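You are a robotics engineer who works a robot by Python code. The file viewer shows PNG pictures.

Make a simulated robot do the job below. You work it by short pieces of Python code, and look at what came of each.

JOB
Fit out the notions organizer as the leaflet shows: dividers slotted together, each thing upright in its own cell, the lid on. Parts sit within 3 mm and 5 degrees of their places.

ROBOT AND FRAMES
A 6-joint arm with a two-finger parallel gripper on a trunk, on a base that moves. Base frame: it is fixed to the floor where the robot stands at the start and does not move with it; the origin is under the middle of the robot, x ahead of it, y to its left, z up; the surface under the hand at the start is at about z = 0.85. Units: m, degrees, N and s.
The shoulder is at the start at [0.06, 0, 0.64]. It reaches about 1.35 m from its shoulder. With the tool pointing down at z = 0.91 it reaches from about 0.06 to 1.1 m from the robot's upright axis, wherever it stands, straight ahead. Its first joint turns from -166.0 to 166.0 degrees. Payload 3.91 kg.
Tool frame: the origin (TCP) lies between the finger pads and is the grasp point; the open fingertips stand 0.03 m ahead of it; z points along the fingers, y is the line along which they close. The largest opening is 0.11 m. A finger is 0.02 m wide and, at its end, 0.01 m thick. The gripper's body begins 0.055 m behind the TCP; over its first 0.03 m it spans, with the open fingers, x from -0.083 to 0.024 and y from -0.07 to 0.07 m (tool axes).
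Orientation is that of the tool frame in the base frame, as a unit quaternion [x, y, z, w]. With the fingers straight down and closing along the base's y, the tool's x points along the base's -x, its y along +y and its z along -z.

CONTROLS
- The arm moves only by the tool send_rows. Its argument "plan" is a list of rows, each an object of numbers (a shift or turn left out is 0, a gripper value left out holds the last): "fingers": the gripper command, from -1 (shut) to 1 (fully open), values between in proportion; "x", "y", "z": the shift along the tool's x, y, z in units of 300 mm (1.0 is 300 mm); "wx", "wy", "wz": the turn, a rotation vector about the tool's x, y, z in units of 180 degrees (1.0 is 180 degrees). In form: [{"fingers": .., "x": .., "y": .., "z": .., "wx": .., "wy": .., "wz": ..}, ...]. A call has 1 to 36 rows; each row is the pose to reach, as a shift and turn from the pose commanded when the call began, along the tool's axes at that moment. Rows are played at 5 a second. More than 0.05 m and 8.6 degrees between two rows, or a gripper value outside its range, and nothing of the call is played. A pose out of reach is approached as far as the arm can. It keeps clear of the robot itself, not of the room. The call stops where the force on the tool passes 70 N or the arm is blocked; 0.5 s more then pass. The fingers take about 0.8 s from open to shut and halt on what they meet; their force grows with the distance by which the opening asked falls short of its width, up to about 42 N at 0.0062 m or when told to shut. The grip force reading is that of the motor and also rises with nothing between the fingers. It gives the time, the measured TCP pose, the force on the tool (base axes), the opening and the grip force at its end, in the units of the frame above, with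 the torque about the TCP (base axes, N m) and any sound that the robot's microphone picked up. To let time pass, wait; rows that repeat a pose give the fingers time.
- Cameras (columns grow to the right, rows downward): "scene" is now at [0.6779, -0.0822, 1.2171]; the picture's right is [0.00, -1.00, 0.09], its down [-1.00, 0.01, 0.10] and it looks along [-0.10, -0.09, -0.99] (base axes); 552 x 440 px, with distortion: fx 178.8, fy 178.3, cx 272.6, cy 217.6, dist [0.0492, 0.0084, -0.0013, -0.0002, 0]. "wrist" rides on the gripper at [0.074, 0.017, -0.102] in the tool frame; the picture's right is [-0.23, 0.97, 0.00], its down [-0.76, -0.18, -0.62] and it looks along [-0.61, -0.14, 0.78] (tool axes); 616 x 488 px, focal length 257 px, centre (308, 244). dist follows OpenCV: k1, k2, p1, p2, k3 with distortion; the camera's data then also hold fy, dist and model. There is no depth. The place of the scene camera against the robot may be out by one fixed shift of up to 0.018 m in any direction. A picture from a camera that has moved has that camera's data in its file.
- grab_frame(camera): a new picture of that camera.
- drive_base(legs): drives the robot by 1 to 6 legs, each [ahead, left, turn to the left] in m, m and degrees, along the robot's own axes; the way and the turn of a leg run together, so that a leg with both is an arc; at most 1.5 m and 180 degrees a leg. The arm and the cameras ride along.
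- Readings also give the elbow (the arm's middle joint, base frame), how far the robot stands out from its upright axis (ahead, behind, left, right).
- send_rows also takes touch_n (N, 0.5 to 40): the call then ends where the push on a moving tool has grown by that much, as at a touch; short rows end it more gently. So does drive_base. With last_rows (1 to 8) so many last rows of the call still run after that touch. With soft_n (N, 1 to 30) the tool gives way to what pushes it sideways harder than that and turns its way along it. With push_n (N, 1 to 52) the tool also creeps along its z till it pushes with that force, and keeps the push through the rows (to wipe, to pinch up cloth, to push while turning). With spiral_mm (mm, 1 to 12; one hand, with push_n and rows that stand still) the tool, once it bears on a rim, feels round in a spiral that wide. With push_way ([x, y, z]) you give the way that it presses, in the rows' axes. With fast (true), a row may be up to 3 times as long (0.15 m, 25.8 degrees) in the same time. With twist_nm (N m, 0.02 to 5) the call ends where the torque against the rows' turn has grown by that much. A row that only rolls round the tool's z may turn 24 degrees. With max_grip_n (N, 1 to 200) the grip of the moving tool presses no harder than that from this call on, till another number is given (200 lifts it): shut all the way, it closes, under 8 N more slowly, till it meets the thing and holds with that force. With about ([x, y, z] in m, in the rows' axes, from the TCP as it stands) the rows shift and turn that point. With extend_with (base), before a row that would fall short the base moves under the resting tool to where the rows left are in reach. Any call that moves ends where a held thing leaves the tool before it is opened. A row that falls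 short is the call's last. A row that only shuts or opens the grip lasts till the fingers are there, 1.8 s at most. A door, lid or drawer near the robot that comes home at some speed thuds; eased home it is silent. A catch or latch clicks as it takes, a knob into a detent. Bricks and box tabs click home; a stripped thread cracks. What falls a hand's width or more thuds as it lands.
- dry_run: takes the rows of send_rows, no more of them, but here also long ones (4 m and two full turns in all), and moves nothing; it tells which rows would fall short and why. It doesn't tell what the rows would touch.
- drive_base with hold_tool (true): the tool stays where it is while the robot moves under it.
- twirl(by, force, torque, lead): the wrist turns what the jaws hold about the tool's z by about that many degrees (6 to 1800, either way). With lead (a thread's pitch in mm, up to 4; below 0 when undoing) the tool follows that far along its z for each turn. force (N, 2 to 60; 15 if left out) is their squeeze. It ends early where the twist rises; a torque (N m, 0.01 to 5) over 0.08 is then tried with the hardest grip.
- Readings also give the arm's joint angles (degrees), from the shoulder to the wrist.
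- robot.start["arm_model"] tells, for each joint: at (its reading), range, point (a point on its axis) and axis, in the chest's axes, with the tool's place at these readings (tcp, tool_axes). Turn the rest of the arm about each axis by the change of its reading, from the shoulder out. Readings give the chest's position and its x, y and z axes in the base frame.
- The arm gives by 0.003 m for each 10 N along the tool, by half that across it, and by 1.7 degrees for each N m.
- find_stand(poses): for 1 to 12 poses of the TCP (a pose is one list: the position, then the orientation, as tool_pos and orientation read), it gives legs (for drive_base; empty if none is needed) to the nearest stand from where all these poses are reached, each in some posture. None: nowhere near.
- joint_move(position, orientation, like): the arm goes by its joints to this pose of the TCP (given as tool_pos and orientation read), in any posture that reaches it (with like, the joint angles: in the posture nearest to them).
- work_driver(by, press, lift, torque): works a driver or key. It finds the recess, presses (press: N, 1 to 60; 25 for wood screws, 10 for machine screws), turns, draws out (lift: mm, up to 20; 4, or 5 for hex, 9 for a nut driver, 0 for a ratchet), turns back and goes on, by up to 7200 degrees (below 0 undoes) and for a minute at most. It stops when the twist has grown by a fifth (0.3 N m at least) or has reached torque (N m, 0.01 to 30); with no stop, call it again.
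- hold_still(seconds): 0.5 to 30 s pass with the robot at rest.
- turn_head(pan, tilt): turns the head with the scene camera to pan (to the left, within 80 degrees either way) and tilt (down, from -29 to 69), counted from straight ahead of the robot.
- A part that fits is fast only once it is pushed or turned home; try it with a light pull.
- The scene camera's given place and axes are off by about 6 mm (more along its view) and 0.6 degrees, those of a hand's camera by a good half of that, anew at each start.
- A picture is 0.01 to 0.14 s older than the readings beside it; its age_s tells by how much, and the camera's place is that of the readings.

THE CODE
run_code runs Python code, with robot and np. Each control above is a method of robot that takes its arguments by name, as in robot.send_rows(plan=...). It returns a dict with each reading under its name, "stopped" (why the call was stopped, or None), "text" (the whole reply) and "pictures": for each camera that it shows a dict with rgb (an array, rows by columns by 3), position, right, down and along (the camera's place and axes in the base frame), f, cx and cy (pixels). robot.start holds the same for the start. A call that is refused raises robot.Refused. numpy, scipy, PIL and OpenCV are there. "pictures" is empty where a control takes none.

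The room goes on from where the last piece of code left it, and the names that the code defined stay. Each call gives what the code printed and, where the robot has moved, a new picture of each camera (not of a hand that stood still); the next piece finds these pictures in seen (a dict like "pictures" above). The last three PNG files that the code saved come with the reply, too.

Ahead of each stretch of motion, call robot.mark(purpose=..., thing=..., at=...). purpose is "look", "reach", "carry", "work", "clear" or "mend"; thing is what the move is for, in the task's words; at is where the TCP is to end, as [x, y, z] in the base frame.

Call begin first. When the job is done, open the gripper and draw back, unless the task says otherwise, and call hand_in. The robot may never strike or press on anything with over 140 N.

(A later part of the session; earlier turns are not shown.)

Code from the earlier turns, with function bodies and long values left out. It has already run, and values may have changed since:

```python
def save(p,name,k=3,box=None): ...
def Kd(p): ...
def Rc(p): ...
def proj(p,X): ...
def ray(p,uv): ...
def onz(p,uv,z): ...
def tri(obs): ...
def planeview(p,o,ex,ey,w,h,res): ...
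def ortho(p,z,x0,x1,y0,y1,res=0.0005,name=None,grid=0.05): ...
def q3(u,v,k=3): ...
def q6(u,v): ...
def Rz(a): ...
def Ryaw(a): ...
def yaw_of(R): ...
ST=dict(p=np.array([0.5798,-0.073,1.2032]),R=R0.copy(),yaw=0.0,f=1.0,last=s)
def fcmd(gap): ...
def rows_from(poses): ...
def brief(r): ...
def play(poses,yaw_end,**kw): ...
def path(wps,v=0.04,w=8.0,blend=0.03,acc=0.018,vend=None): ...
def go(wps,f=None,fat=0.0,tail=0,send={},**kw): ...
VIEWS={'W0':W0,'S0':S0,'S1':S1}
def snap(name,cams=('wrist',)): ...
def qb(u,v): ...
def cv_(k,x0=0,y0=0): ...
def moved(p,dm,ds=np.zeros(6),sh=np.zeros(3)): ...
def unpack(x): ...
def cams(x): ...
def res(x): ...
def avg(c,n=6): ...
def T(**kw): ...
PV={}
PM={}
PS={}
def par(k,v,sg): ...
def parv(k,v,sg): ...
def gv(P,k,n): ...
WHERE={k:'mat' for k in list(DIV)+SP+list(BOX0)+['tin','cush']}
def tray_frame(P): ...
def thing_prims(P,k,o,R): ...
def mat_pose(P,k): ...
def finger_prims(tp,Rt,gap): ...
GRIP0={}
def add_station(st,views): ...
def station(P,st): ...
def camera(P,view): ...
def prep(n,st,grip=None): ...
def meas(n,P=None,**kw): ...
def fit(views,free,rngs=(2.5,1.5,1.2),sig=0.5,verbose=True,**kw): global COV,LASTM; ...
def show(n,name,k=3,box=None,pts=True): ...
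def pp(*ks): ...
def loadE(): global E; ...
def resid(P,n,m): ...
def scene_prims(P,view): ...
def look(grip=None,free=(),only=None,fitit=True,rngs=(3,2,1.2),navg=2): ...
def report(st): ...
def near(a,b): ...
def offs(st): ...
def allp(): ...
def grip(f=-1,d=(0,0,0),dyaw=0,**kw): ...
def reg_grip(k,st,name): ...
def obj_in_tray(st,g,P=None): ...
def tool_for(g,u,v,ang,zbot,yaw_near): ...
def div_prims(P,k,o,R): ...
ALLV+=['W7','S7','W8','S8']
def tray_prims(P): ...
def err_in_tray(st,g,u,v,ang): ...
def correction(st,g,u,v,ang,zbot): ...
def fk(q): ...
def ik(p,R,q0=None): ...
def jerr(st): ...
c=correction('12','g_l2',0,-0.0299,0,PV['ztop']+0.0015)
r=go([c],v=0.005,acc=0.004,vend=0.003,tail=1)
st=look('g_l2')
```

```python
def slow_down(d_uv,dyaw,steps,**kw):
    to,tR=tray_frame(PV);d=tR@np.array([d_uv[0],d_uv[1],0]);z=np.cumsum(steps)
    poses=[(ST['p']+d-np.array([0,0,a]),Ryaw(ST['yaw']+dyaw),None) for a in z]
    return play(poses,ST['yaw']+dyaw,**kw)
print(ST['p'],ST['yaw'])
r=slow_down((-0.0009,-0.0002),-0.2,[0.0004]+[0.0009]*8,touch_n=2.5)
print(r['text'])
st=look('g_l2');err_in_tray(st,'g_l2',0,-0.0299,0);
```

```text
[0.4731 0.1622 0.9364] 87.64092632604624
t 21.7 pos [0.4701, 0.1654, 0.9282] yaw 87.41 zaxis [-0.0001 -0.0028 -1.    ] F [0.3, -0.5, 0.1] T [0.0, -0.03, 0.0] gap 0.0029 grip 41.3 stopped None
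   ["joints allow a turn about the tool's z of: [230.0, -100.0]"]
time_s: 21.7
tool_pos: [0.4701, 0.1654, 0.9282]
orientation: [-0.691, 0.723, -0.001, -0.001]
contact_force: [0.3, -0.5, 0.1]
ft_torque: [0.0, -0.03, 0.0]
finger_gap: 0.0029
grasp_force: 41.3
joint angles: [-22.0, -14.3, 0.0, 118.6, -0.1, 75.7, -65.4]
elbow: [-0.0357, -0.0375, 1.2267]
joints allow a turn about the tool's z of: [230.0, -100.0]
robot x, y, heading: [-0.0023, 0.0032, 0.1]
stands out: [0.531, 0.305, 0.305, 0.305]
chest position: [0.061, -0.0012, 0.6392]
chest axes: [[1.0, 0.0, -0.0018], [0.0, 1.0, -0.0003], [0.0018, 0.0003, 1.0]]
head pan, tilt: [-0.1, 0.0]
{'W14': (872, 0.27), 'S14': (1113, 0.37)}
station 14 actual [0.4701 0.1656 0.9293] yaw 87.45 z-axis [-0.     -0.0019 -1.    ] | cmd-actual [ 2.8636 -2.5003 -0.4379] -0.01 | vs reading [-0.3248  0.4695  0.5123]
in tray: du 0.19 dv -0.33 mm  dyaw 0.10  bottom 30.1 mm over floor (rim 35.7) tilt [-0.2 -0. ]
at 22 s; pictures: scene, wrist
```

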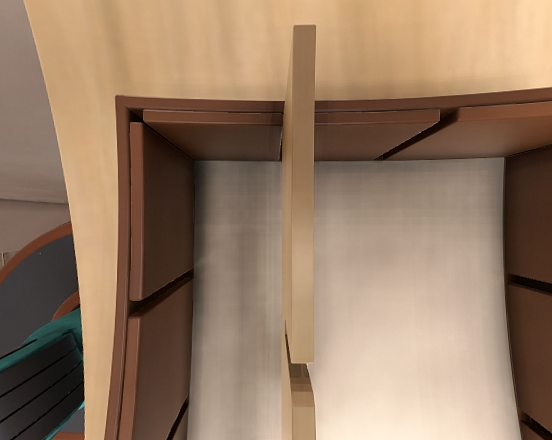

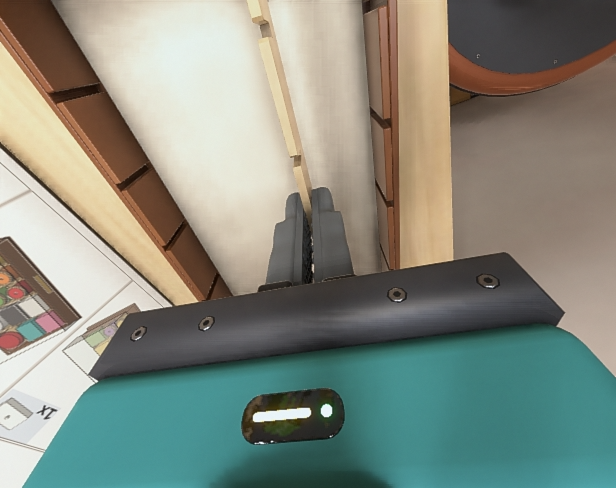

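```python
r=slow_down((0,0.0002),-0.05,[0.003,0.005,0.005,0.005,0.005,0.003,0.002,0.0015,0.001,0.001,0.001],touch_n=4)
st=look('g_l2',['g_l2']);err_in_tray(st,'g_l2',0,-0.0299,0);
```

```text
t 24.6 pos [0.4699, 0.1644, 0.8992] yaw 87.41 zaxis [-0.0028  0.0029 -1.    ] F [-0.3, -0.4, 0.4] T [0.06, 0.01, -0.04] gap 0.0029 grip 42.1 stopped stopped in row 11: the force on the tool changed by as much as was asked; the commanded pose now lies on the row's line, as far along as the tool got
   ["joints allow a turn about the tool's z of: [230.0, -100.0]", "stopped in row 11: the force on the tool changed by as much as was asked; the commanded pose now lies on the row's line, as far along as the tool got"]
{'W15': (760, 0.27), 'S15': (748, 0.35)}
station 15 actual [0.4706 0.1658 0.8992] yaw 87.44 z-axis [-0.0017  0.0033 -1.    ] | cmd-actual [-0.6612 -1.3946  0.0221] -0.05 | vs reading [-0.0274  0.4334 -0.2847]
in tray: du -0.20 dv 0.30 mm  dyaw 0.11  bottom -1.0 mm over floor (rim 35.7) tilt [ 0.75 -0.1 ]
at 25 s; pictures: scene, wrist
```

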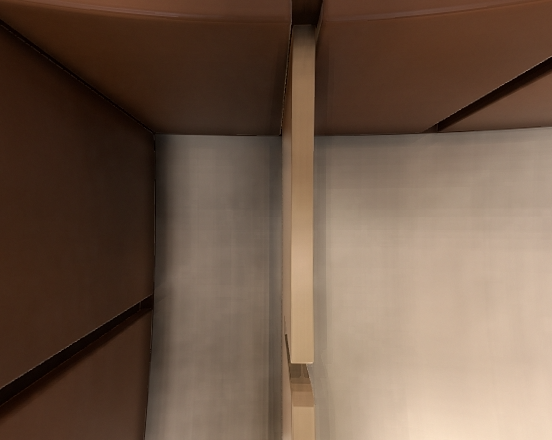

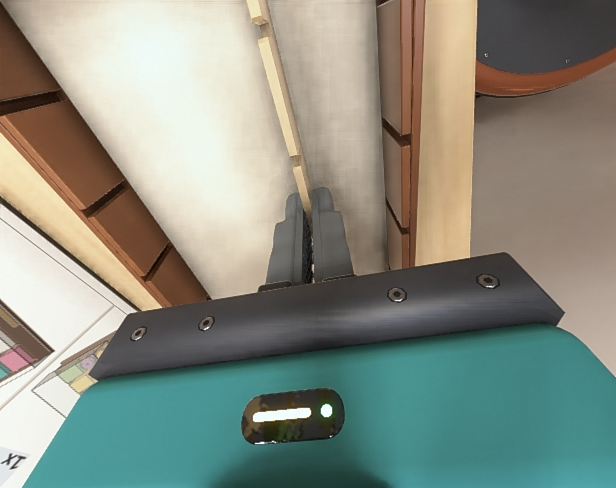

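```python
ST['p']=np.array([0.47316,0.1631,0.8992])
def play(poses,yaw_end,**kw):
    p0=ST['p'].copy()
    r=robot.send_rows(plan=rows_from(poses),**kw)
    ST['last']=r
    ST['p']=np.array(poses[-1][0],float); ST['R']=poses[-1][1]; ST['yaw']=yaw_end
    if r['stopped']:
        import re
        m=re.search(r'row (\d+)',r['stopped']);i=int(m.group(1))-1 if m else len(poses)-1
        ST['p']=np.r_[np.array(poses[i][0])[:2],r['tool_pos'][2]];ST['R']=poses[i][1];ST['yaw']=near(yaw_of(ST['R']),yaw_end)
        poses=poses[:i+1]
    for _,_,f in poses:
        if f is not None: ST['f']=f
    brief(r); return r
def go(wps,f=None,fat=0.0,tail=0,send={},first=None,**kw):
    Q=path(wps,**kw); n=len(Q)
    poses=[(q[:3],Ryaw(q[3]),(f if (f is not None and i>=fat*n) else None)) for i,q in enumerate(Q)]
    if first is not None: poses=[(ST['p'].copy(),ST['R'],first)]+poses
    poses+= [poses[-1]]*tail
    assert len(poses)<=36,len(poses)
    return play(poses,Q[-1][3],**send)
def placed(k,u,v,ang):
    WHERE[k]='tray';parv('in_'+k,[u,v,ang,0],[.001,.001,1,.001])
OFF_MAT=np.array([0.0023,-0.0012,-0.001,0.0]);OFF_TRAY=np.array([0.0025,-0.0026,-0.0002,0.0])
def div_grasp(k,yaw_near,along=0.0,depth=0.018):
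    o,R=mat_pose(PV,k);t=o+R@np.array([along,0,0]);y=PV[k+'.2'];y=yaw_near+(y-yaw_near+90)%180-90
    return np.r_[t[:2],PV['zm']+PV['hd']-depth+0.03,y]
for i in range(6): PV[f'g_l2.{i}']=[-0.0015,0.0001,0.0467,-0.0017,-0.0003,0.001][i]
robot.mark(purpose='clear',thing='long divider',at=[0.4706,0.1658,0.955])
p=ST['p'];tg=div_grasp('l1',90,0.002);c=tg+OFF_MAT
r=grip(fcmd(0.022))
placed('l2',0,-0.0299,0)
robot.mark(purpose='reach',thing='long divider',at=[float(a) for a in tg[:3]])
r=go([(p[0],p[1],0.965,ST['yaw']),(c[0],c[1],0.965,c[3]),c],blend=0.035,vend=0.005,acc=0.014)
st=look();print(tg)
```

```text
t 25.1 pos [0.4704, 0.1654, 0.8988] yaw 87.41 zaxis [-0.0028  0.0029 -1.    ] F [0.6, 0.7, 0.1] T [0.01, 0.01, -0.02] gap 0.022 grip 0.1 stopped None
   ['mean force: [0.07, -0.09, -0.16]', "joints allow a turn about the tool's z of: [230.0, -100.0]"]
t 28.5 pos [0.5052, -0.1719, 0.895] yaw 94.62 zaxis [ 0.0027  0.0029 -1.    ] F [0.2, 0.1, -0.4] T [-0.01, 0.0, 0.03] gap 0.022 grip 0.1 stopped None
   ["joints allow a turn about the tool's z of: [280.0, -50.0]"]
{'W16': (969, 0.18), 'S16': (486, 0.31)}
station 16 actual [ 0.5054 -0.1712  0.8947] yaw 94.62 z-axis [ 0.0031  0.0021 -1.    ] | cmd-actual [ 2.1191 -2.8122  0.7924] 0.21 | vs reading [ 0.0122  0.2502 -0.3381]
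[ 0.5052 -0.1728  0.8965 94.8288]
at 29 s; pictures: scene, wrist
```

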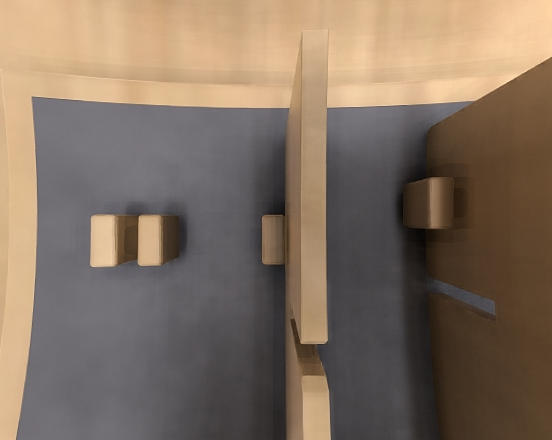

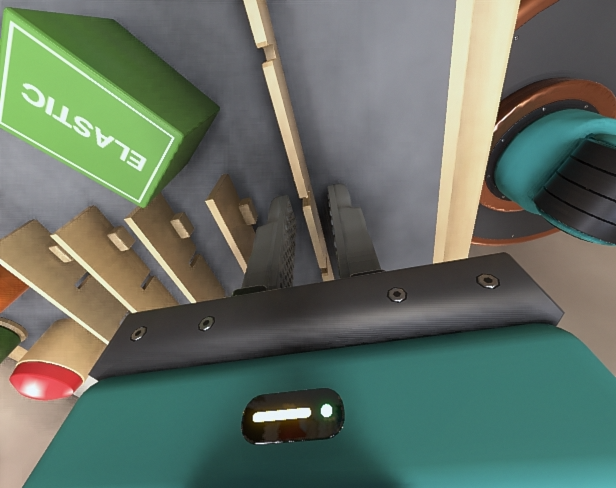

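```python
def reg_grip(k,st,name):
    tp,Rt=station(PV,st);o,R=mat_pose(PV,k);GRIP0[name]=Rt.T@R
    parv(name,np.r_[Rt.T@(o-tp),0,0,0],[.0005,.001,.0002,.01,.001,.01]);WHERE[k]='hand'
def centre_grip(name):
    # the closed jaws put the part in their mid-plane
    R=GRIP0[name];sg=np.sign(R[0,0]);pitch=np.arctan2(R[0,2],-R[2,2])
    ez=np.array([np.sin(pitch),0,-np.cos(pitch)]);ex=sg*np.array([np.cos(pitch),0,np.sin(pitch)])
    GRIP0[name]=np.stack([ex,np.cross(ez,ex),ez],1)
    for i,a in((1,0.0001),(3,-0.0017),(5,0.001)): PV[f'{name}.{i}']=PM[f'{name}.{i}']=a
r=grip()
reg_grip('l1',st,'g_l1');centre_grip('g_l1')
st=look('g_l1',['g_l1']);pp('g_l1');stg=st
tg=tool_for('g_l1',0,0.0181,0,PV['ztop']+0.004,-90);print(tg)
OFF=np.array([0.0024,-0.0025,0,0.0])
c=tg+OFF;p=ST['p'];y0=ST['yaw']
robot.mark(purpose='carry',thing='long divider',at=[float(a) for a in tool_for('g_l1',0,0.0181,0,PV['zf'],-90)[:3]])
r=go([(p[0],p[1],0.975,y0),(c[0],c[1],0.975,c[3]),c],blend=[0.012,0.02],v=0.04,w=8.4,vend=0.006,acc=0.016)
st=look('g_l1',fitit=False)
fit(['W'+st,'S'+st,'W'+stg,'S'+stg],['st'+st,'st'+stg,'g_l1','in_l2'],rngs=(4,3,2,1.2));report(st);pp('g_l1','in_l2');err_in_tray(st,'g_l1',0,0.0181,0)
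show('S'+st,'b.png',k=3)
```

```text
t 29.1 pos [0.504, -0.1704, 0.8941] yaw 94.62 zaxis [ 0.0027  0.0029 -1.    ] F [0.8, -0.6, 0.6] T [-0.02, 0.01, 0.05] gap 0.0033 grip 42.4 stopped None
   ['mean force: [-0.25, -0.21, -0.06]', "joints allow a turn about the tool's z of: [280.0, -50.0]"]
{'W17': (885, 0.16), 'S17': (475, 0.24)}
station 17 actual [ 0.5051 -0.1708  0.8942] yaw 94.64 z-axis [ 0.002   0.0028 -1.    ] | cmd-actual [ 2.4099 -3.263   1.2842] 0.19 | vs reading [ 0.2395 -0.1724 -0.4582]
g_l1 0.0039(±0.0000) 0.0001(±0.0000) 0.0417(±0.0001) -0.0010(±0.0008) -0.0009(±0.0008) -0.0020(±0.0002)
[  0.518    0.1612   0.9338 -92.6805]
t 35.1 pos [0.5183, 0.1606, 0.9328] yaw -92.59 zaxis [-0.0041  0.0043 -1.    ] F [0.7, -0.1, -0.4] T [-0.01, 0.0, -0.02] gap 0.0033 grip 41.6 stopped None
   ["joints allow a turn about the tool's z of: [60.0, -280.0]"]
station 18 actual [0.5186 0.16   0.9327] yaw -92.55 z-axis [-0.0045  0.0052 -1.    ] | cmd-actual [ 1.8089 -1.3157  1.1113] -0.13 | vs reading [0. 0. 0.]
{'W18': (1050, 0.36), 'S18': (957, 0.58), 'W17': (885, 0.17), 'S17': (476, 0.24)}
station 18 actual [0.5179 0.1594 0.9331] yaw -92.39 z-axis [-0.0041  0.0048 -1.    ] | cmd-actual [ 2.4337 -0.7033  0.6918] -0.29 | vs reading [-0.6248 -0.6124  0.4196]
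g_l1 0.0039(±0.0000) 0.0002(±0.0000) 0.0417(±0.0001) -0.0012(±0.0007) -0.0008(±0.0008) -0.0018(±0.0002)
in_l2 0.0006(±0.0001) -0.0296(±0.0001) 0.0112(±0.0227) 0.0007(±0.0001)
in tray: du 1.62 dv -0.13 mm  dyaw 0.28  bottom 39.0 mm over floor (rim 35.7) tilt [0.33 0.18]
at 35 s; pictures: scene, wrist, b.png
```

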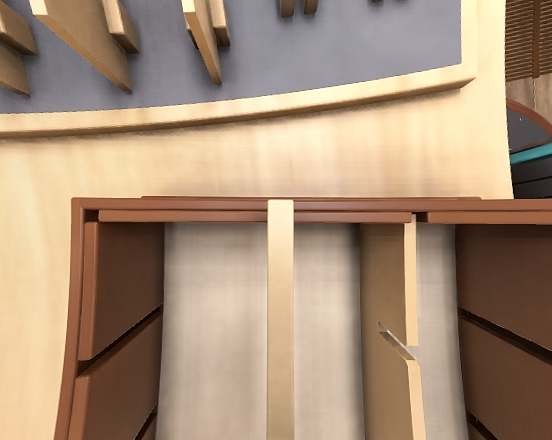

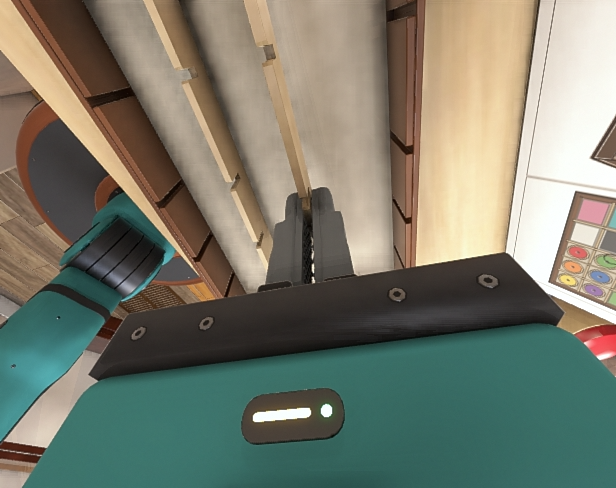

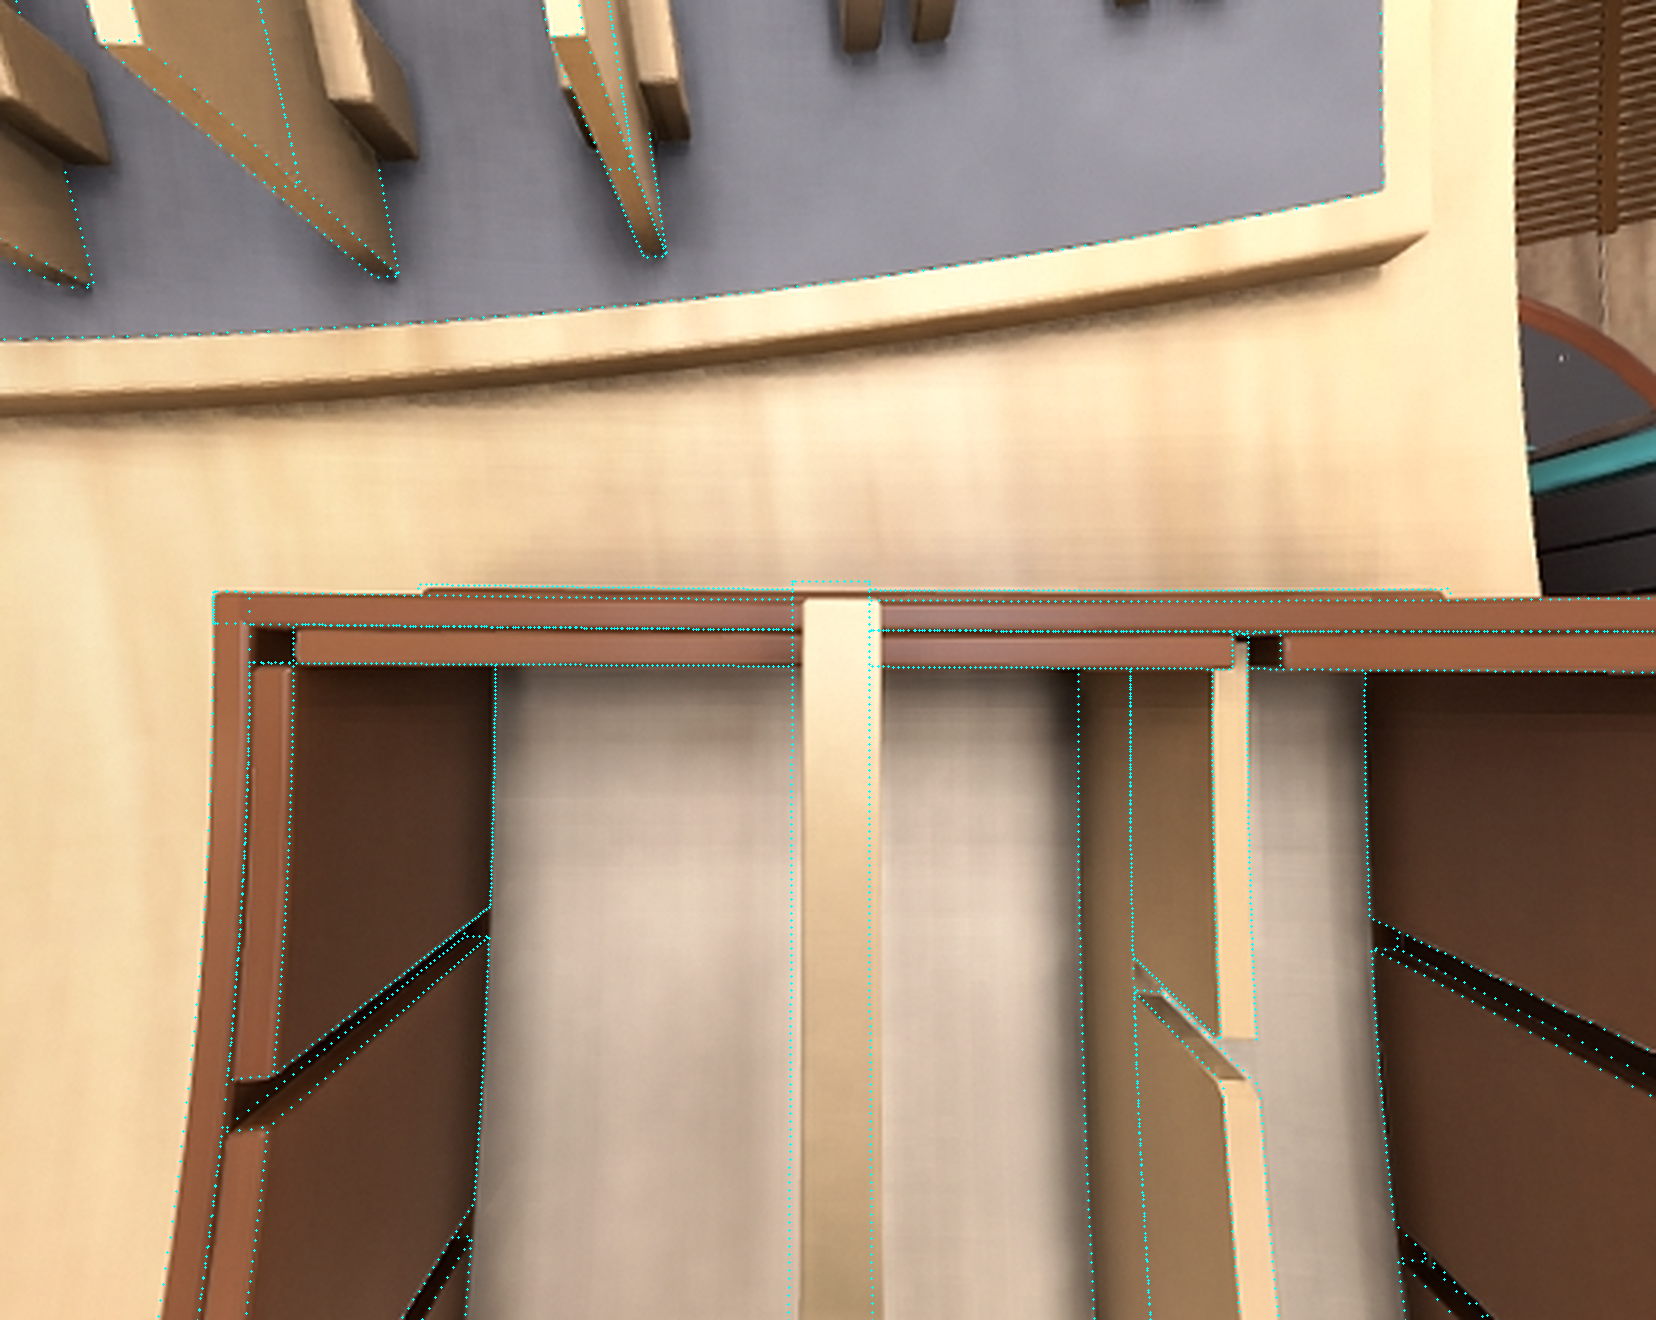

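```python
parv('g_l1b',gv(PV,'g_l1',6),[.0005,.001,.0002,.01,.001,.01]);GRIP0['g_l1b']=GRIP0['g_l1']
for n in('W18','S18'): VIEWS[n]['grip']='g_l1b'
PV['g_l1b.5']=0.001;PV['g_l1b.0']+=0.0006
fit(['W18','S18'],['st18','g_l1b','in_l2'],rngs=(7,4,3,2,1.2));pp('g_l1b','in_l2');report('18');err_in_tray('18','g_l1b',0,0.0181,0)
PM['g_l1b.0']=PV['g_l1.0']
ALLV+=['W13','S13','W16','S16','W17','S17','W18','S18']
fit(ALLV,allp(),rngs=(2.5,2,1.5,1.2))
pp('dw','ds','sh','wc','sc','wf','sf','wb','sb','hd','td','dsw','Ll','Ls','zm','tb','ztop','zf','tray','Li','Wi','tl','tw','sw','v0','v1','g_l2','g_l1','g_l1b','in_l2','st18');report('18')
err_in_tray('18','g_l1b',0,0.0181,0)
show('S18','b.png',k=3);show('W18','a.png',k=4,box=(0,0,460,310))
```

```text
{'W18': (1048, 0.34), 'S18': (1019, 0.53)}
g_l1b 0.0038(±0.0001) 0.0001(±0.0001) 0.0415(±0.0001) -0.0012(±0.0021) -0.0011(±0.0009) 0.0021(±0.0002)
in_l2 0.0006(±0.0001) -0.0296(±0.0001) 0.0120(±0.0227) 0.0007(±0.0001)
station 18 actual [0.5179 0.1594 0.9331] yaw -92.39 z-axis [-0.0041  0.0048 -1.    ] | cmd-actual [ 2.4273 -0.6967  0.6934] -0.29 | vs reading [-0.6184 -0.619   0.418 ]
in tray: du 1.68 dv -0.22 mm  dyaw 0.06  bottom 39.1 mm over floor (rim 35.7) tilt [0.31 0.18]
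{'W0': (1375, 0.16), 'S0': (1207, 0.22), 'S1': (320, 0.18), 'W2': (1257, 0.12), 'S2': (336, 0.15), 'S3': (426, 0.15), 'S4': (1662, 0.12), 'W5': (1138, 0.13), 'S5': (1328, 0.21), 'W6': (1088, 0.16), 'S6': (497, 0.17), 'W7': (1015, 0.18), 'S7': (492, 0.32), 'W8': (884, 0.21), 'S8': (1195, 0.29), 'W13': (880, 0.22), 'S13': (1182, 0.28), 'W16': (966, 0.15), 'S16': (488, 0.25), 'W17': (889, 0.13), 'S17': (480, 0.19), 'W18': (1121, 0.26), 'S18': (1048, 0.31)}
dw -0.0029(±0.0002) -0.0018(±0.0002) 0.0005(±0.0002) 0.0062(±0.0003) 0.0053(±0.0005) 0.0023(±0.0005)
ds -0.0032(±0.0002) -0.0051(±0.0002) -0.0001(±0.0006) 0.0040(±0.0003) 0.0029(±0.0002) -0.0036(±0.0006)
sh -0.0026(±0.0000) -0.0122(±0.0000) 0.0002(±0.0006)
wc -0.5793(±0.0718)
sc -0.2386(±0.0391)
wf -0.0002(±0.0004)
sf -0.0014(±0.0004)
wb 0.3624(±0.0223)
sb 0.0012(±0.0249)
hd 0.0317(±0.0000)
td 0.0039(±0.0000)
dsw 0.0048(±0.0000)
Ll 0.2669(±0.0002)
Ls 0.1588(±0.0001)
zm 0.8525(±0.0002)
tb 0.0040(±0.0010)
ztop 0.8880(±0.0002)
zf 0.8521(±0.0002)
tray 0.5006(±0.0002) 0.1656(±0.0002) -92.5766(±0.0366)
Li 0.2603(±0.0002)
Wi 0.1521(±0.0001)
tl 0.0041(±0.0000)
tw 0.0034(±0.0000)
sw 0.0050(±0.0000)
v0 -0.0299(±0.0000)
v1 0.0179(±0.0000)
g_l2 -0.0014(±0.0002) -0.0001(±0.0002) 0.0468(±0.0003) -0.0030(±0.0006) 0.0015(±0.0017) 0.0014(±0.0007)
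g_l1 0.0039(±0.0002) -0.0002(±0.0002) 0.0419(±0.0002) -0.0013(±0.0008) -0.0001(±0.0009) -0.0021(±0.0007)
g_l1b 0.0037(±0.0002) -0.0001(±0.0002) 0.0416(±0.0002) -0.0011(±0.0019) -0.0007(±0.0009) -0.0006(±0.0007)
in_l2 -0.0001(±0.0001) -0.0298(±0.0001) 0.0535(±0.0218) 0.0003(±0.0001)
st18 -0.0001(±0.0003) -0.0001(±0.0003) 0.0004(±0.0001) -0.0004(±0.0003) -0.0002(±0.0004) 0.0015(±0.0003)
station 18 actual [0.5185 0.1599 0.9332] yaw -92.46 z-axis [-0.0043  0.0048 -1.    ] | cmd-actual [ 1.8798 -1.1731  0.6696] -0.22 | vs reading [-0.0709 -0.1426  0.4418]
in tray: du 1.05 dv -0.28 mm  dyaw 0.15  bottom 39.4 mm over floor (rim 35.9) tilt [0.33 0.2 ]
at 35 s; pictures: b.png, a.png
```

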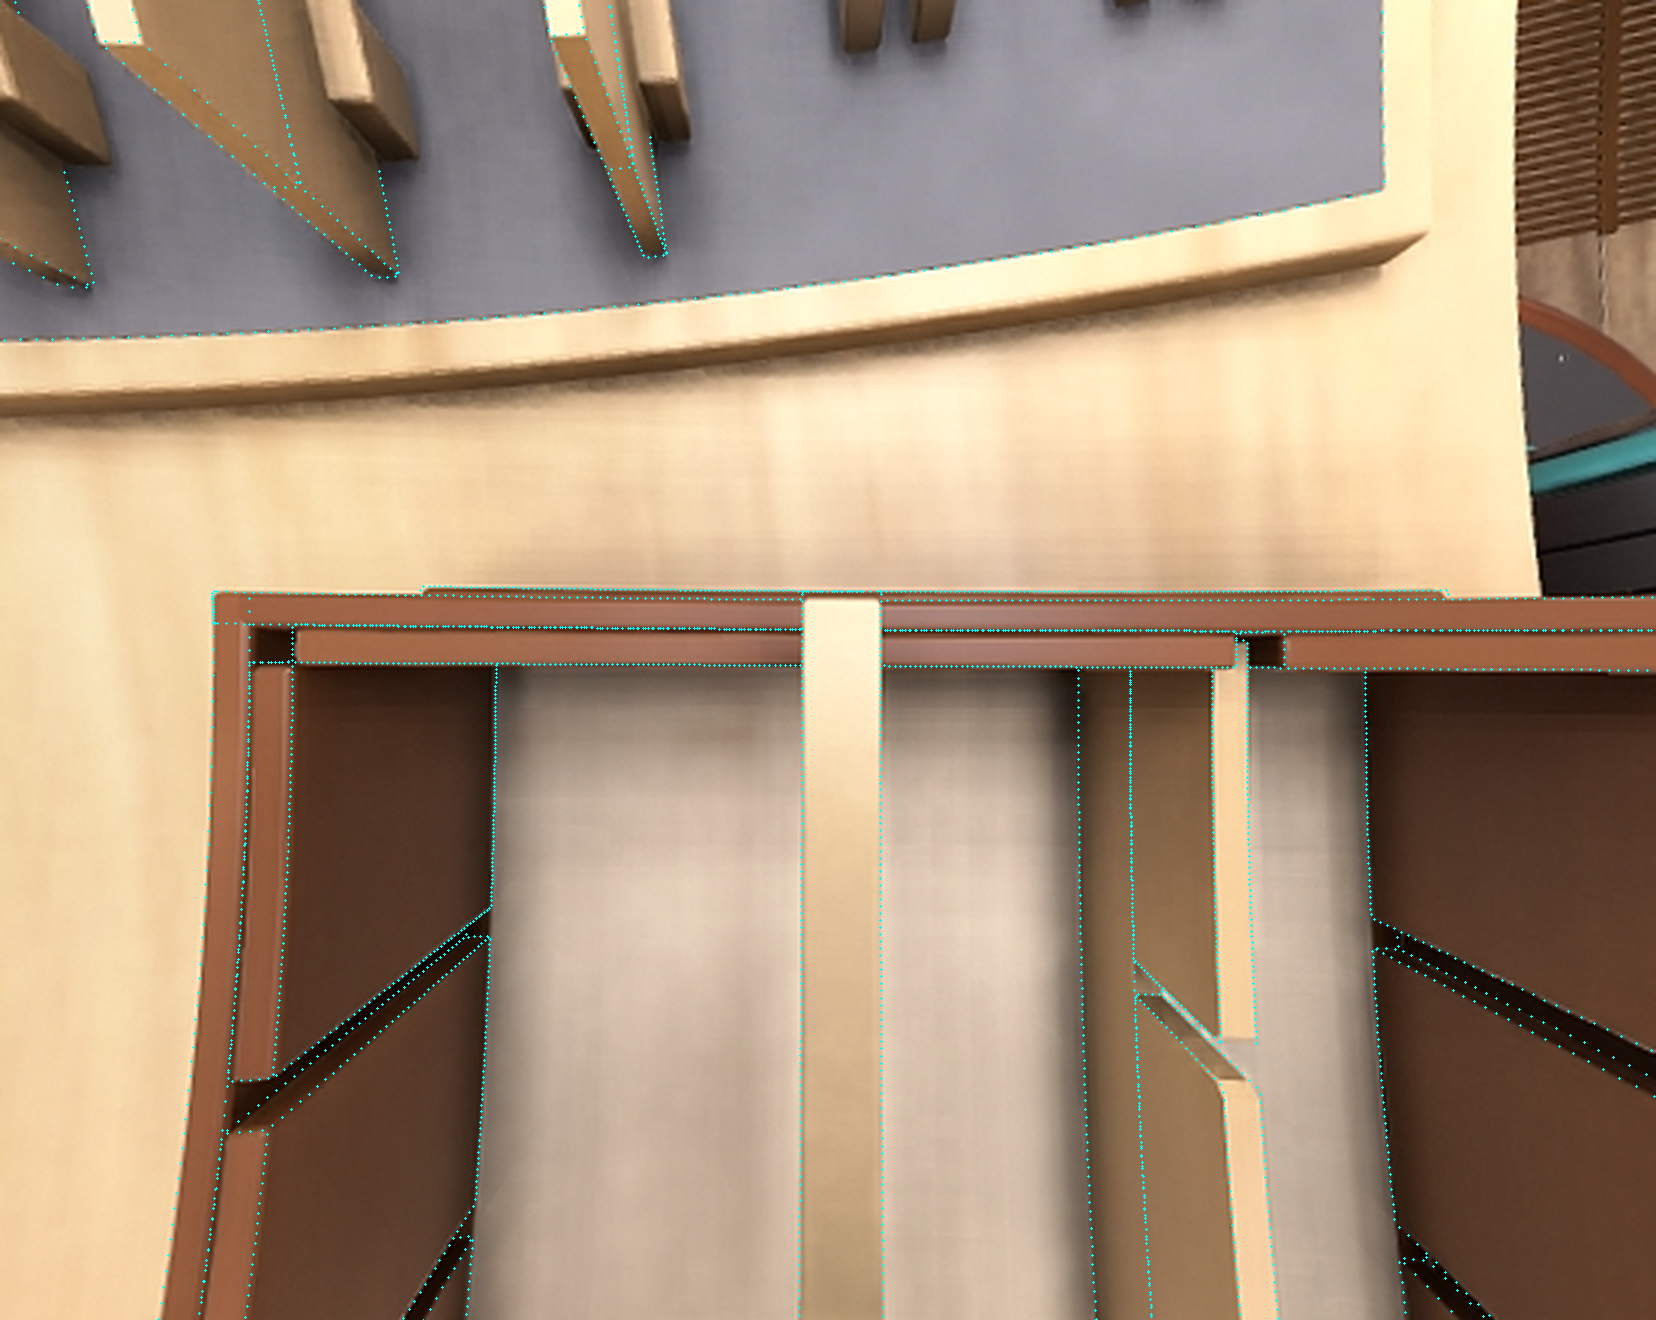

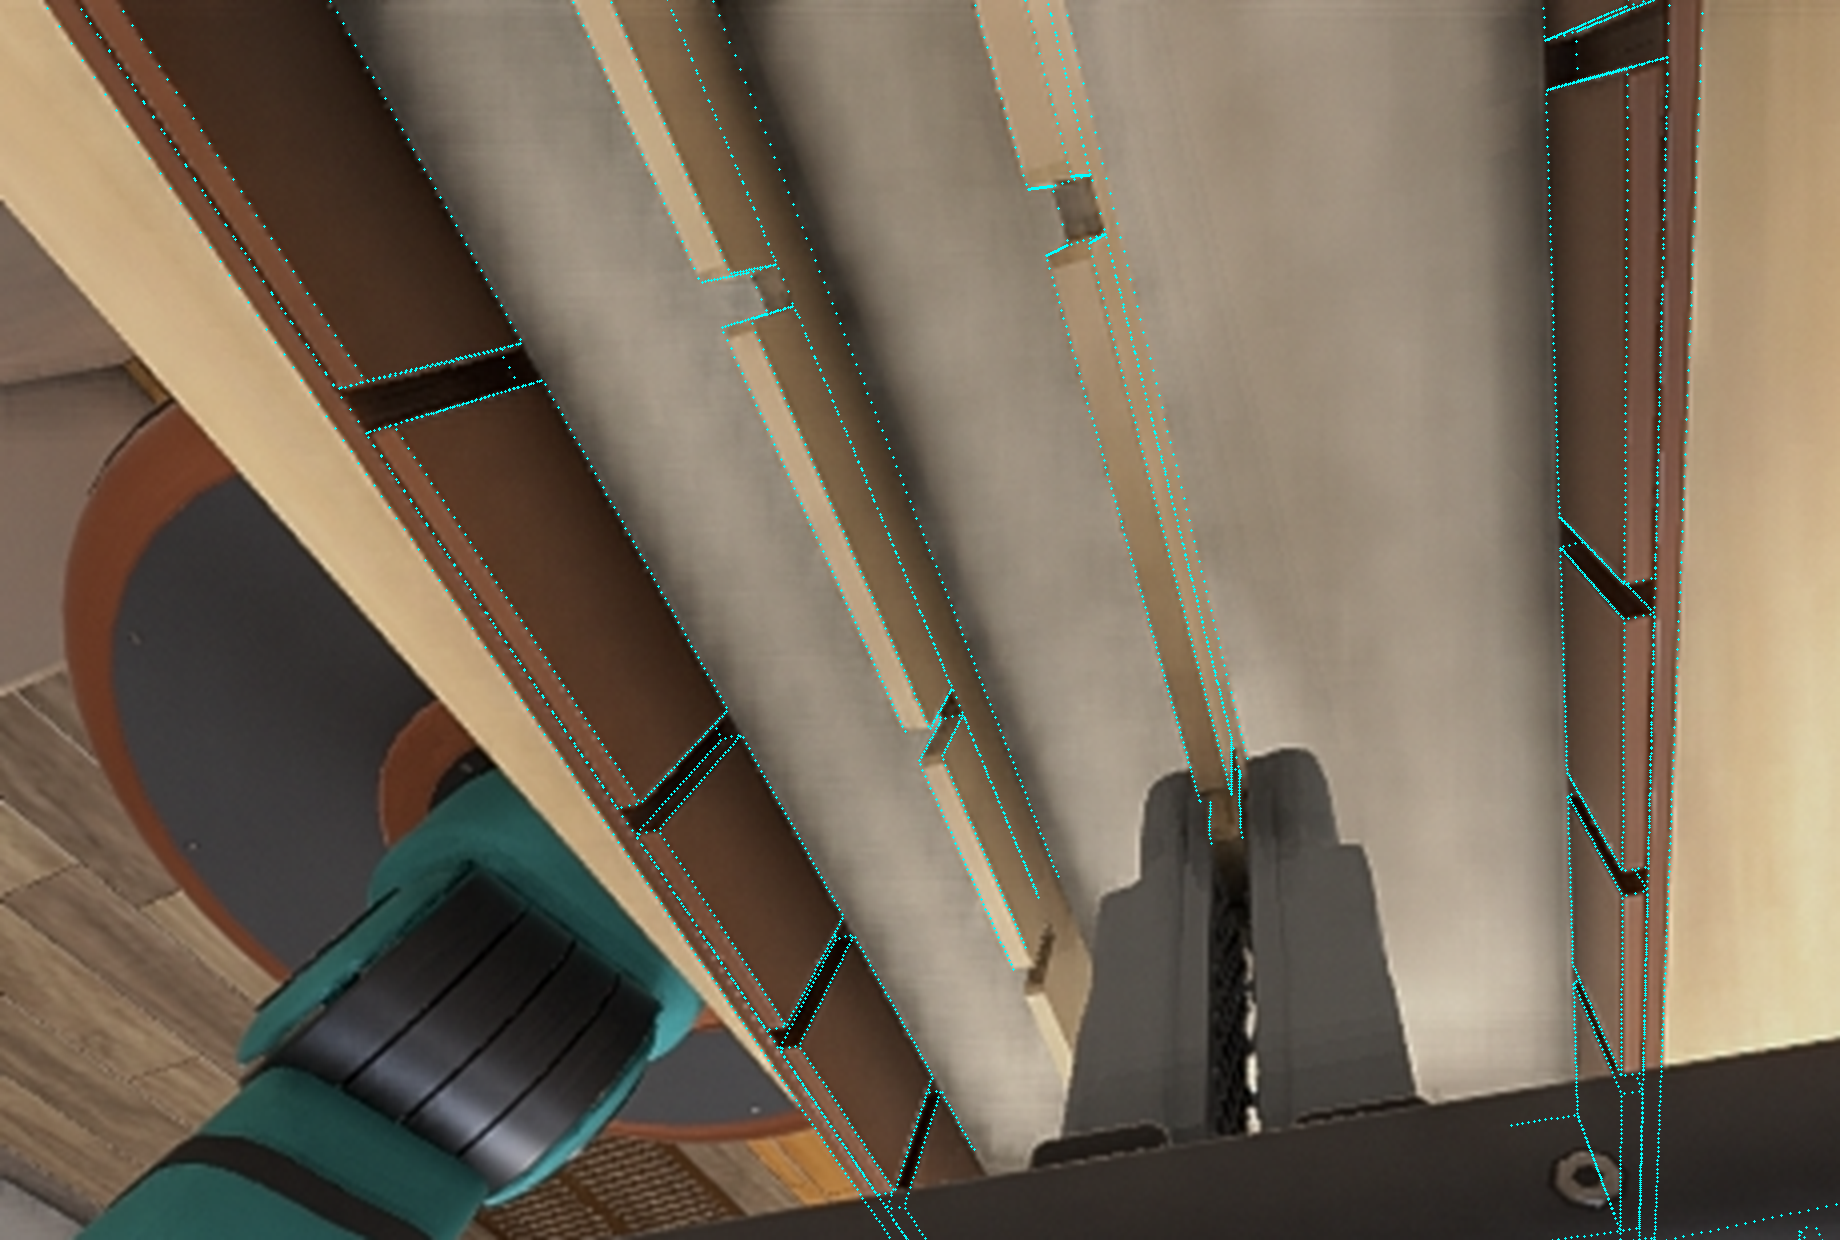

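```python
r=slow_down((-0.0006,0.0004),-0.07,[0.0006]+[0.0009]*9,touch_n=2.2)
st=look('g_l1b');err_in_tray(st,'g_l1b',0,0.018,0);
```

```text
t 37.1 pos [0.5184, 0.1616, 0.9294] yaw -93.00 zaxis [-0.0043 -0.0013 -1.    ] F [0.1, -1.9, -0.2] T [0.03, 0.0, -0.01] gap 0.0033 grip 41.7 stopped stopped in row 7: the force on the tool changed by as much as was asked; the commanded pose now lies on the row's line, as far along as the tool got
   ["joints allow a turn about the tool's z of: [60.0, -280.0]", "stopped in row 7: the force on the tool changed by as much as was asked; the commanded pose now lies on the row's line, as far along as the tool got"]
{'W19': (1096, 0.24), 'S19': (774, 0.32)}
station 19 actual [0.5186 0.1616 0.9292] yaw -92.94 z-axis [-0.0052 -0.0025 -1.    ] | cmd-actual [ 2.2361 -2.2959  0.2452] 0.19 | vs reading [ 0.0765  0.3776 -0.4474]
in tray: du -0.36 dv -0.18 mm  dyaw -0.33  bottom 35.4 mm over floor (rim 35.9) tilt [-0.09  0.23]
at 37 s; pictures: scene, wrist
```

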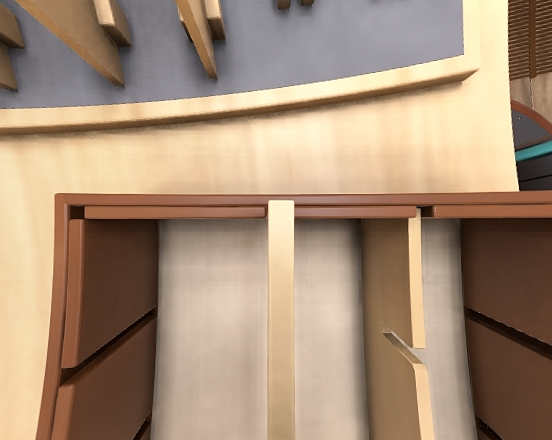

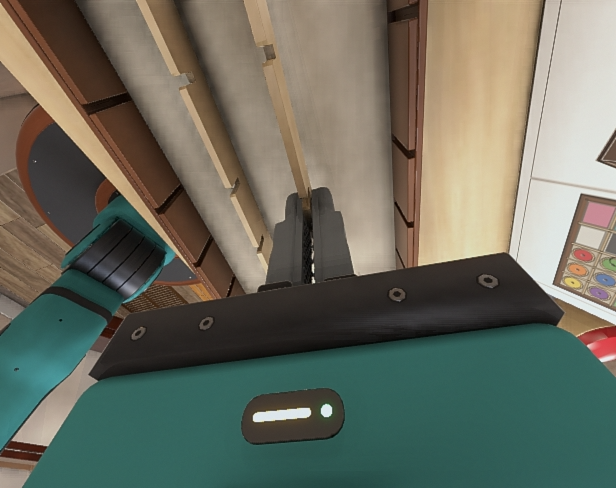

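```python
r=slow_down((0.0001,0.0002),0.22,[-0.0013,0.0003]+[0.0008]*8,touch_n=2.5)
st=look('g_l1b');err_in_tray(st,'g_l1b',0,0.018,0);
```

```text
t 39.5 pos [0.5196, 0.1607, 0.9263] yaw -92.43 zaxis [-0.0071 -0.0013 -1.    ] F [0.7, 1.0, 0.7] T [0.0, -0.02, -0.01] gap 0.0033 grip 42.4 stopped stopped in row 10: the force on the tool changed by as much as was asked; the commanded pose now lies on the row's line, as far along as the tool got
   ["joints allow a turn about the tool's z of: [60.0, -280.0]", "stopped in row 10: the force on the tool changed by as much as was asked; the commanded pose now lies on the row's line, as far along as the tool got"]
{'W20': (1102, 0.25), 'S20': (757, 0.37)}
station 20 actual [0.5191 0.161  0.9265] yaw -92.50 z-axis [-0.0068 -0.0028 -1.    ] | cmd-actual [ 1.9007 -1.8466 -0.2375] -0.03 | vs reading [ 0.0693  0.1959 -0.2737]
in tray: du 0.20 dv 0.28 mm  dyaw 0.11  bottom 32.8 mm over floor (rim 35.9) tilt [-0.11  0.32]
at 40 s; pictures: scene, wrist
```

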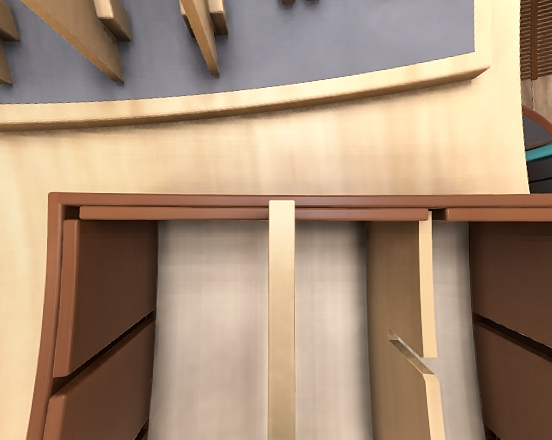

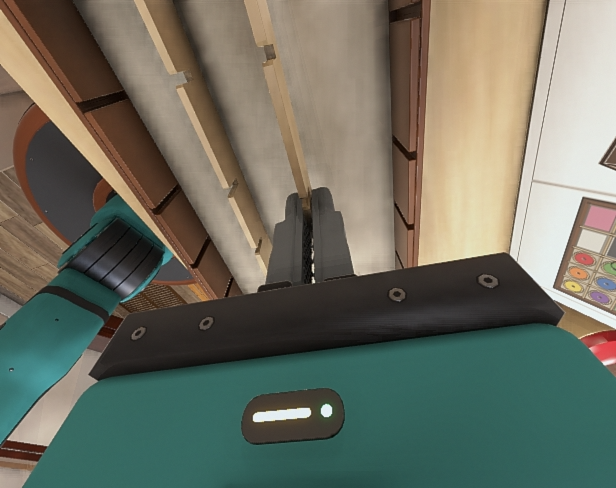

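```python
r=slow_down((0,-0.0002),-0.05,[0.002,0.004,0.005,0.005,0.005,0.005,0.003,0.002,0.0015,0.001,0.001,0.001],touch_n=5)
st=look('g_l1b');err_in_tray(st,'g_l1b',0,0.018,0);
```

```text
t 42.3 pos [0.5193, 0.1622, 0.8943] yaw -92.43 zaxis [-0.0057 -0.0027 -1.    ] F [-4.6, -2.0, 1.4] T [-0.03, 0.03, -0.03] gap 0.0033 grip 41.9 stopped stopped in row 11: the force on the tool changed by as much as was asked; the commanded pose now lies on the row's line, as far along as the tool got
   ["joints allow a turn about the tool's z of: [60.0, -280.0]", "stopped in row 11: the force on the tool changed by as much as was asked; the commanded pose now lies on the row's line, as far along as the tool got"]
{'W21': (1015, 0.29), 'S21': (488, 0.25)}
station 21 actual [0.519  0.1612 0.8942] yaw -92.53 z-axis [-0.007 -0.002 -1.   ] | cmd-actual [ 1.8012 -2.0371  0.1087] -0.05 | vs reading [-0.4003  0.1119 -0.2478]
in tray: du -0.03 dv 0.17 mm  dyaw 0.08  bottom 0.4 mm over floor (rim 35.9) tilt [-0.07  0.33]
at 42 s; pictures: scene, wrist
```

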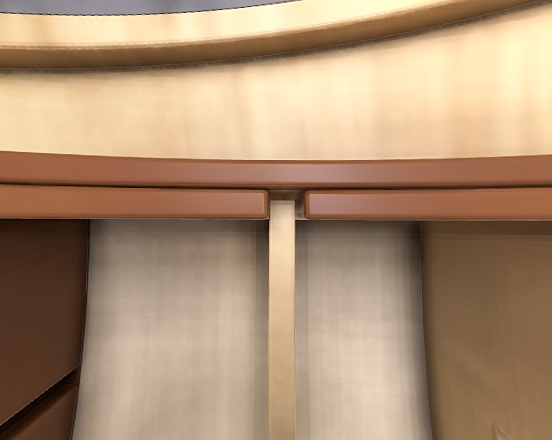

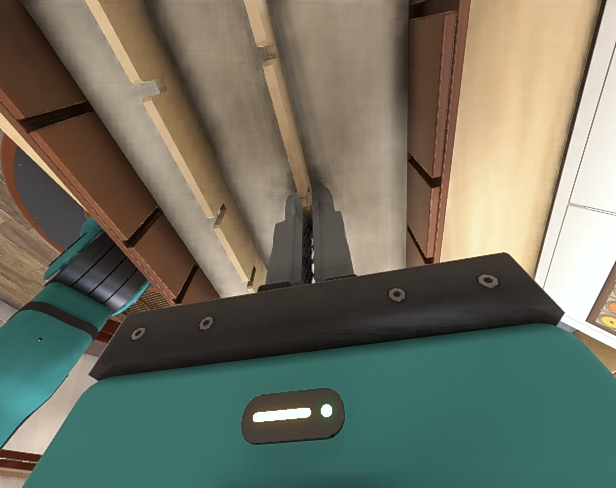

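```python
OFF=np.array([0.0022,-0.0021,0,0.0])
def release_and_reach(k_old,place,tg,thing_old,thing_new,gap_rel,gap_new=None,zt=0.965,blend=0.035,**kw):
    p=ST['p'].copy();c=tg+OFF
    robot.mark(purpose='clear',thing=thing_old,at=[float(p[0]),float(p[1]),zt])
    grip(fcmd(gap_rel));placed(k_old,*place)
    robot.mark(purpose='reach',thing=thing_new,at=[float(a) for a in tg[:3]])
    return go([(p[0],p[1],zt,ST['yaw']),(c[0],c[1],zt,c[3]),c],blend=blend,vend=0.005,acc=0.014,w=8.3,f=None if gap_new is None else fcmd(gap_new),fat=0.35,**kw)
tg=div_grasp('d4',-90,-0.003,0.017);print(tg)
r=release_and_reach('l1',(0,0.018,0),tg,'long divider','short divider',0.022)
st=look()
```

```text
[  0.5456  -0.1132   0.8971 -85.1812]
t 44.4 pos [0.519, 0.1621, 0.894] yaw -92.43 zaxis [-0.0057 -0.0027 -1.    ] F [0.1, 0.8, 0.9] T [0.0, -0.01, -0.02] gap 0.0221 grip 0.0 stopped None
   ['mean force: [0.0, -0.27, 0.19]', "joints allow a turn about the tool's z of: [60.0, -280.0]"]
t 47.4 pos [0.5471, -0.1153, 0.8988] yaw -85.06 zaxis [-0.0058  0.0026 -1.    ] F [-0.1, -0.3, -0.2] T [-0.02, 0.01, 0.0] gap 0.0221 grip 0.2 stopped None
   ["joints allow a turn about the tool's z of: [100.0, -240.0]"]
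{'W22': (1032, 0.17), 'S22': (16, 0.64)}
station 22 actual [ 0.5472 -0.1158  0.8987] yaw -85.18 z-axis [-0.0056  0.0008 -1.    ] | cmd-actual [ 0.6072  0.5814 -1.5794] -0.00 | vs reading [0.4021 0.5518 0.0924]
at 47 s; pictures: scene, wrist
```

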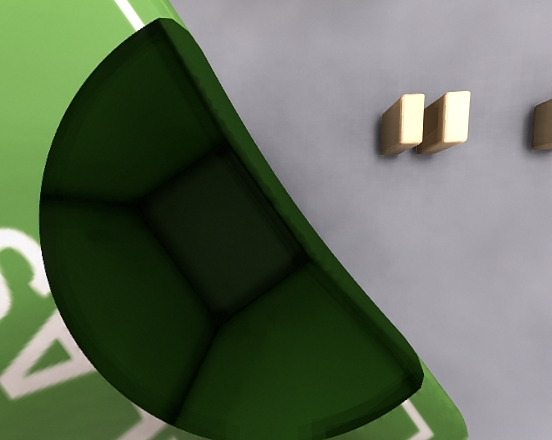

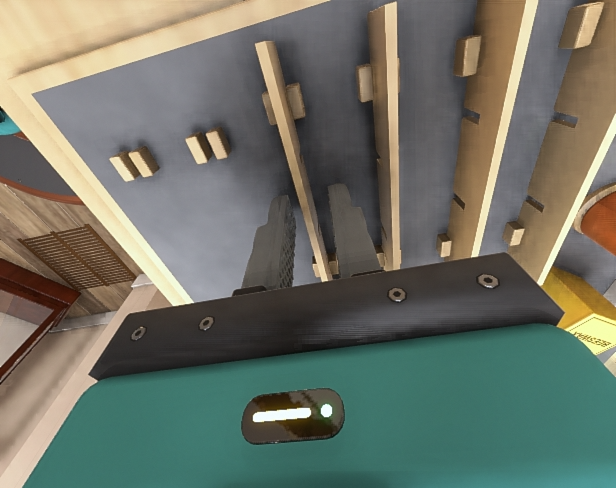

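```python
def close_centered(k,st):
    tp,Rt=station(PV,st);o,R=mat_pose(PV,k);n=R[:,1];d=n*((o-tp)@n)
    print('lateral mm',(o-tp)@n*1e3)
    if np.linalg.norm(d)>0.0009:
        q=ST['p']+d*0.8;return play([(q,ST['R'],-1),(q,ST['R'],-1),(q,ST['R'],-1)],ST['yaw'])
    return grip()
def take_div(k,st):
    close_centered(k,st)
    # hand pose with the jaws shut, from the surroundings only
    WHERE[k]='gone';st2=look(fitit=False)
    g='g_'+k;reg_grip(k,st2,g);centre_grip(g)
    for n in('W'+st2,'S'+st2): VIEWS[n]['where'][k]='hand';VIEWS[n]['grip']=g
    PS[g+'.0']=0.001;PS[g+'.2']=0.001
    fit(['W'+st2,'S'+st2],['st'+st2,g],rngs=(4,3,2,1.2));report(st2);pp(g)
    reg_grip(k,st2,g);centre_grip(g);pp(g)
    return st2
def carry_div(k,u,stg,zt=0.965):
    g='g_'+k;tg=tool_for(g,u,0,90,PV['ztop']+0.004,0);c=tg+OFF;p=ST['p'].copy();y0=ST['yaw']
    robot.mark(purpose='carry',thing='short divider',at=[float(a) for a in tool_for(g,u,0,90,PV['zf'],0)[:3]])
    go([(p[0],p[1],zt,y0),(c[0],c[1],zt,c[3]),c],blend=[0.02,0.025],w=8.3,vend=0.005,acc=0.014)
    st=look(g,fitit=False)
    fit(['W'+st,'S'+st],['st'+st,g]+['in_'+a for a in WHERE if WHERE[a]=='tray'],rngs=(4,3,2,1.2));report(st);pp(g);err_in_tray(st,g,u,0,90)
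    return st
stg=take_div('d4',st)
print('F',ST['last']['contact_force'],'gap',ST['last']['finger_gap'])
assert 0.002<ST['last']['finger_gap']<0.005
st=carry_div('d4',PV['u0'],stg)
pp('in_l1','in_l2');show('S'+st,'b.png',k=3);show('W'+st,'a.png',k=3,box=(0,0,616,310))
```

```text
lateral mm -1.3619439252741998
t 48.1 pos [0.5466, -0.1154, 0.8987] yaw -85.06 zaxis [-0.0058  0.0026 -1.    ] F [-0.7, 0.0, -0.6] T [-0.01, -0.03, -0.03] gap 0.0031 grip 42.2 stopped None
   ['mean force: [0.04, 0.48, 0.33]', "joints allow a turn about the tool's z of: [100.0, -240.0]"]
station 23 actual [ 0.5463 -0.1165  0.8985] yaw -85.12 z-axis [-0.0068  0.001  -1.    ] | cmd-actual [ 0.4207  1.1693 -1.3608] -0.06 | vs reading [0. 0. 0.]
{'W23': (922, 0.14), 'S23': (15, 0.71)}
station 23 actual [ 0.5466 -0.1158  0.8986] yaw -85.16 z-axis [-0.0063  0.001  -1.    ] | cmd-actual [ 0.116   0.482  -1.4919] -0.02 | vs reading [0.3047 0.6873 0.1311]
g_d4 0.0001(±0.0001) -0.0003(±0.0001) 0.0465(±0.0007) 0.0021(±0.0050) -0.0001(±0.0010) -0.0006(±0.0013)
g_d4 -0.0003(±0.0001) 0.0001(±0.0001) 0.0462(±0.0007) -0.0017(±0.0050) 0.0000(±0.0010) 0.0010(±0.0013)
F [-0.7, 0.0, -0.6] gap 0.0031
t 51.5 pos [0.5012, 0.2374, 0.9377] yaw -2.64 zaxis [ 0.  0. -1.] F [0.0, 0.3, -0.4] T [-0.02, -0.02, 0.03] gap 0.0031 grip 42.1 stopped None
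   ["joints allow a turn about the tool's z of: [140.0, -200.0]"]
station 24 actual [0.5026 0.2371 0.9377] yaw -2.63 z-axis [ 0.0007 -0.0012 -1.    ] | cmd-actual [ 3.1125 -1.6854  0.4527] 0.11 | vs reading [0. 0. 0.]
{'W24': (1851, 0.21), 'S24': (729, 0.25)}
station 24 actual [0.5027 0.2375 0.9377] yaw -2.57 z-axis [ 0.0023 -0.0016 -1.    ] | cmd-actual [ 3.0725 -2.0424  0.4476] 0.05 | vs reading [0.04   0.3569 0.0051]
g_d4 0.0001(±0.0000) -0.0001(±0.0000) 0.0461(±0.0001) -0.0019(±0.0012) -0.0003(±0.0009) -0.0018(±0.0003)
in tray: du 0.38 dv -1.17 mm  dyaw 0.11  bottom 39.5 mm over floor (rim 35.9) tilt [ 0.02 -0.24]
in_l1 -0.0006(±0.0001) 0.0181(±0.0000) -0.0052(±0.0181) 0.0002(±0.0000)
in_l2 -0.0001(±0.0001) -0.0299(±0.0001) 0.0283(±0.0167) 0.0001(±0.0002)
at 52 s; pictures: scene, wrist, b.png, a.png
```

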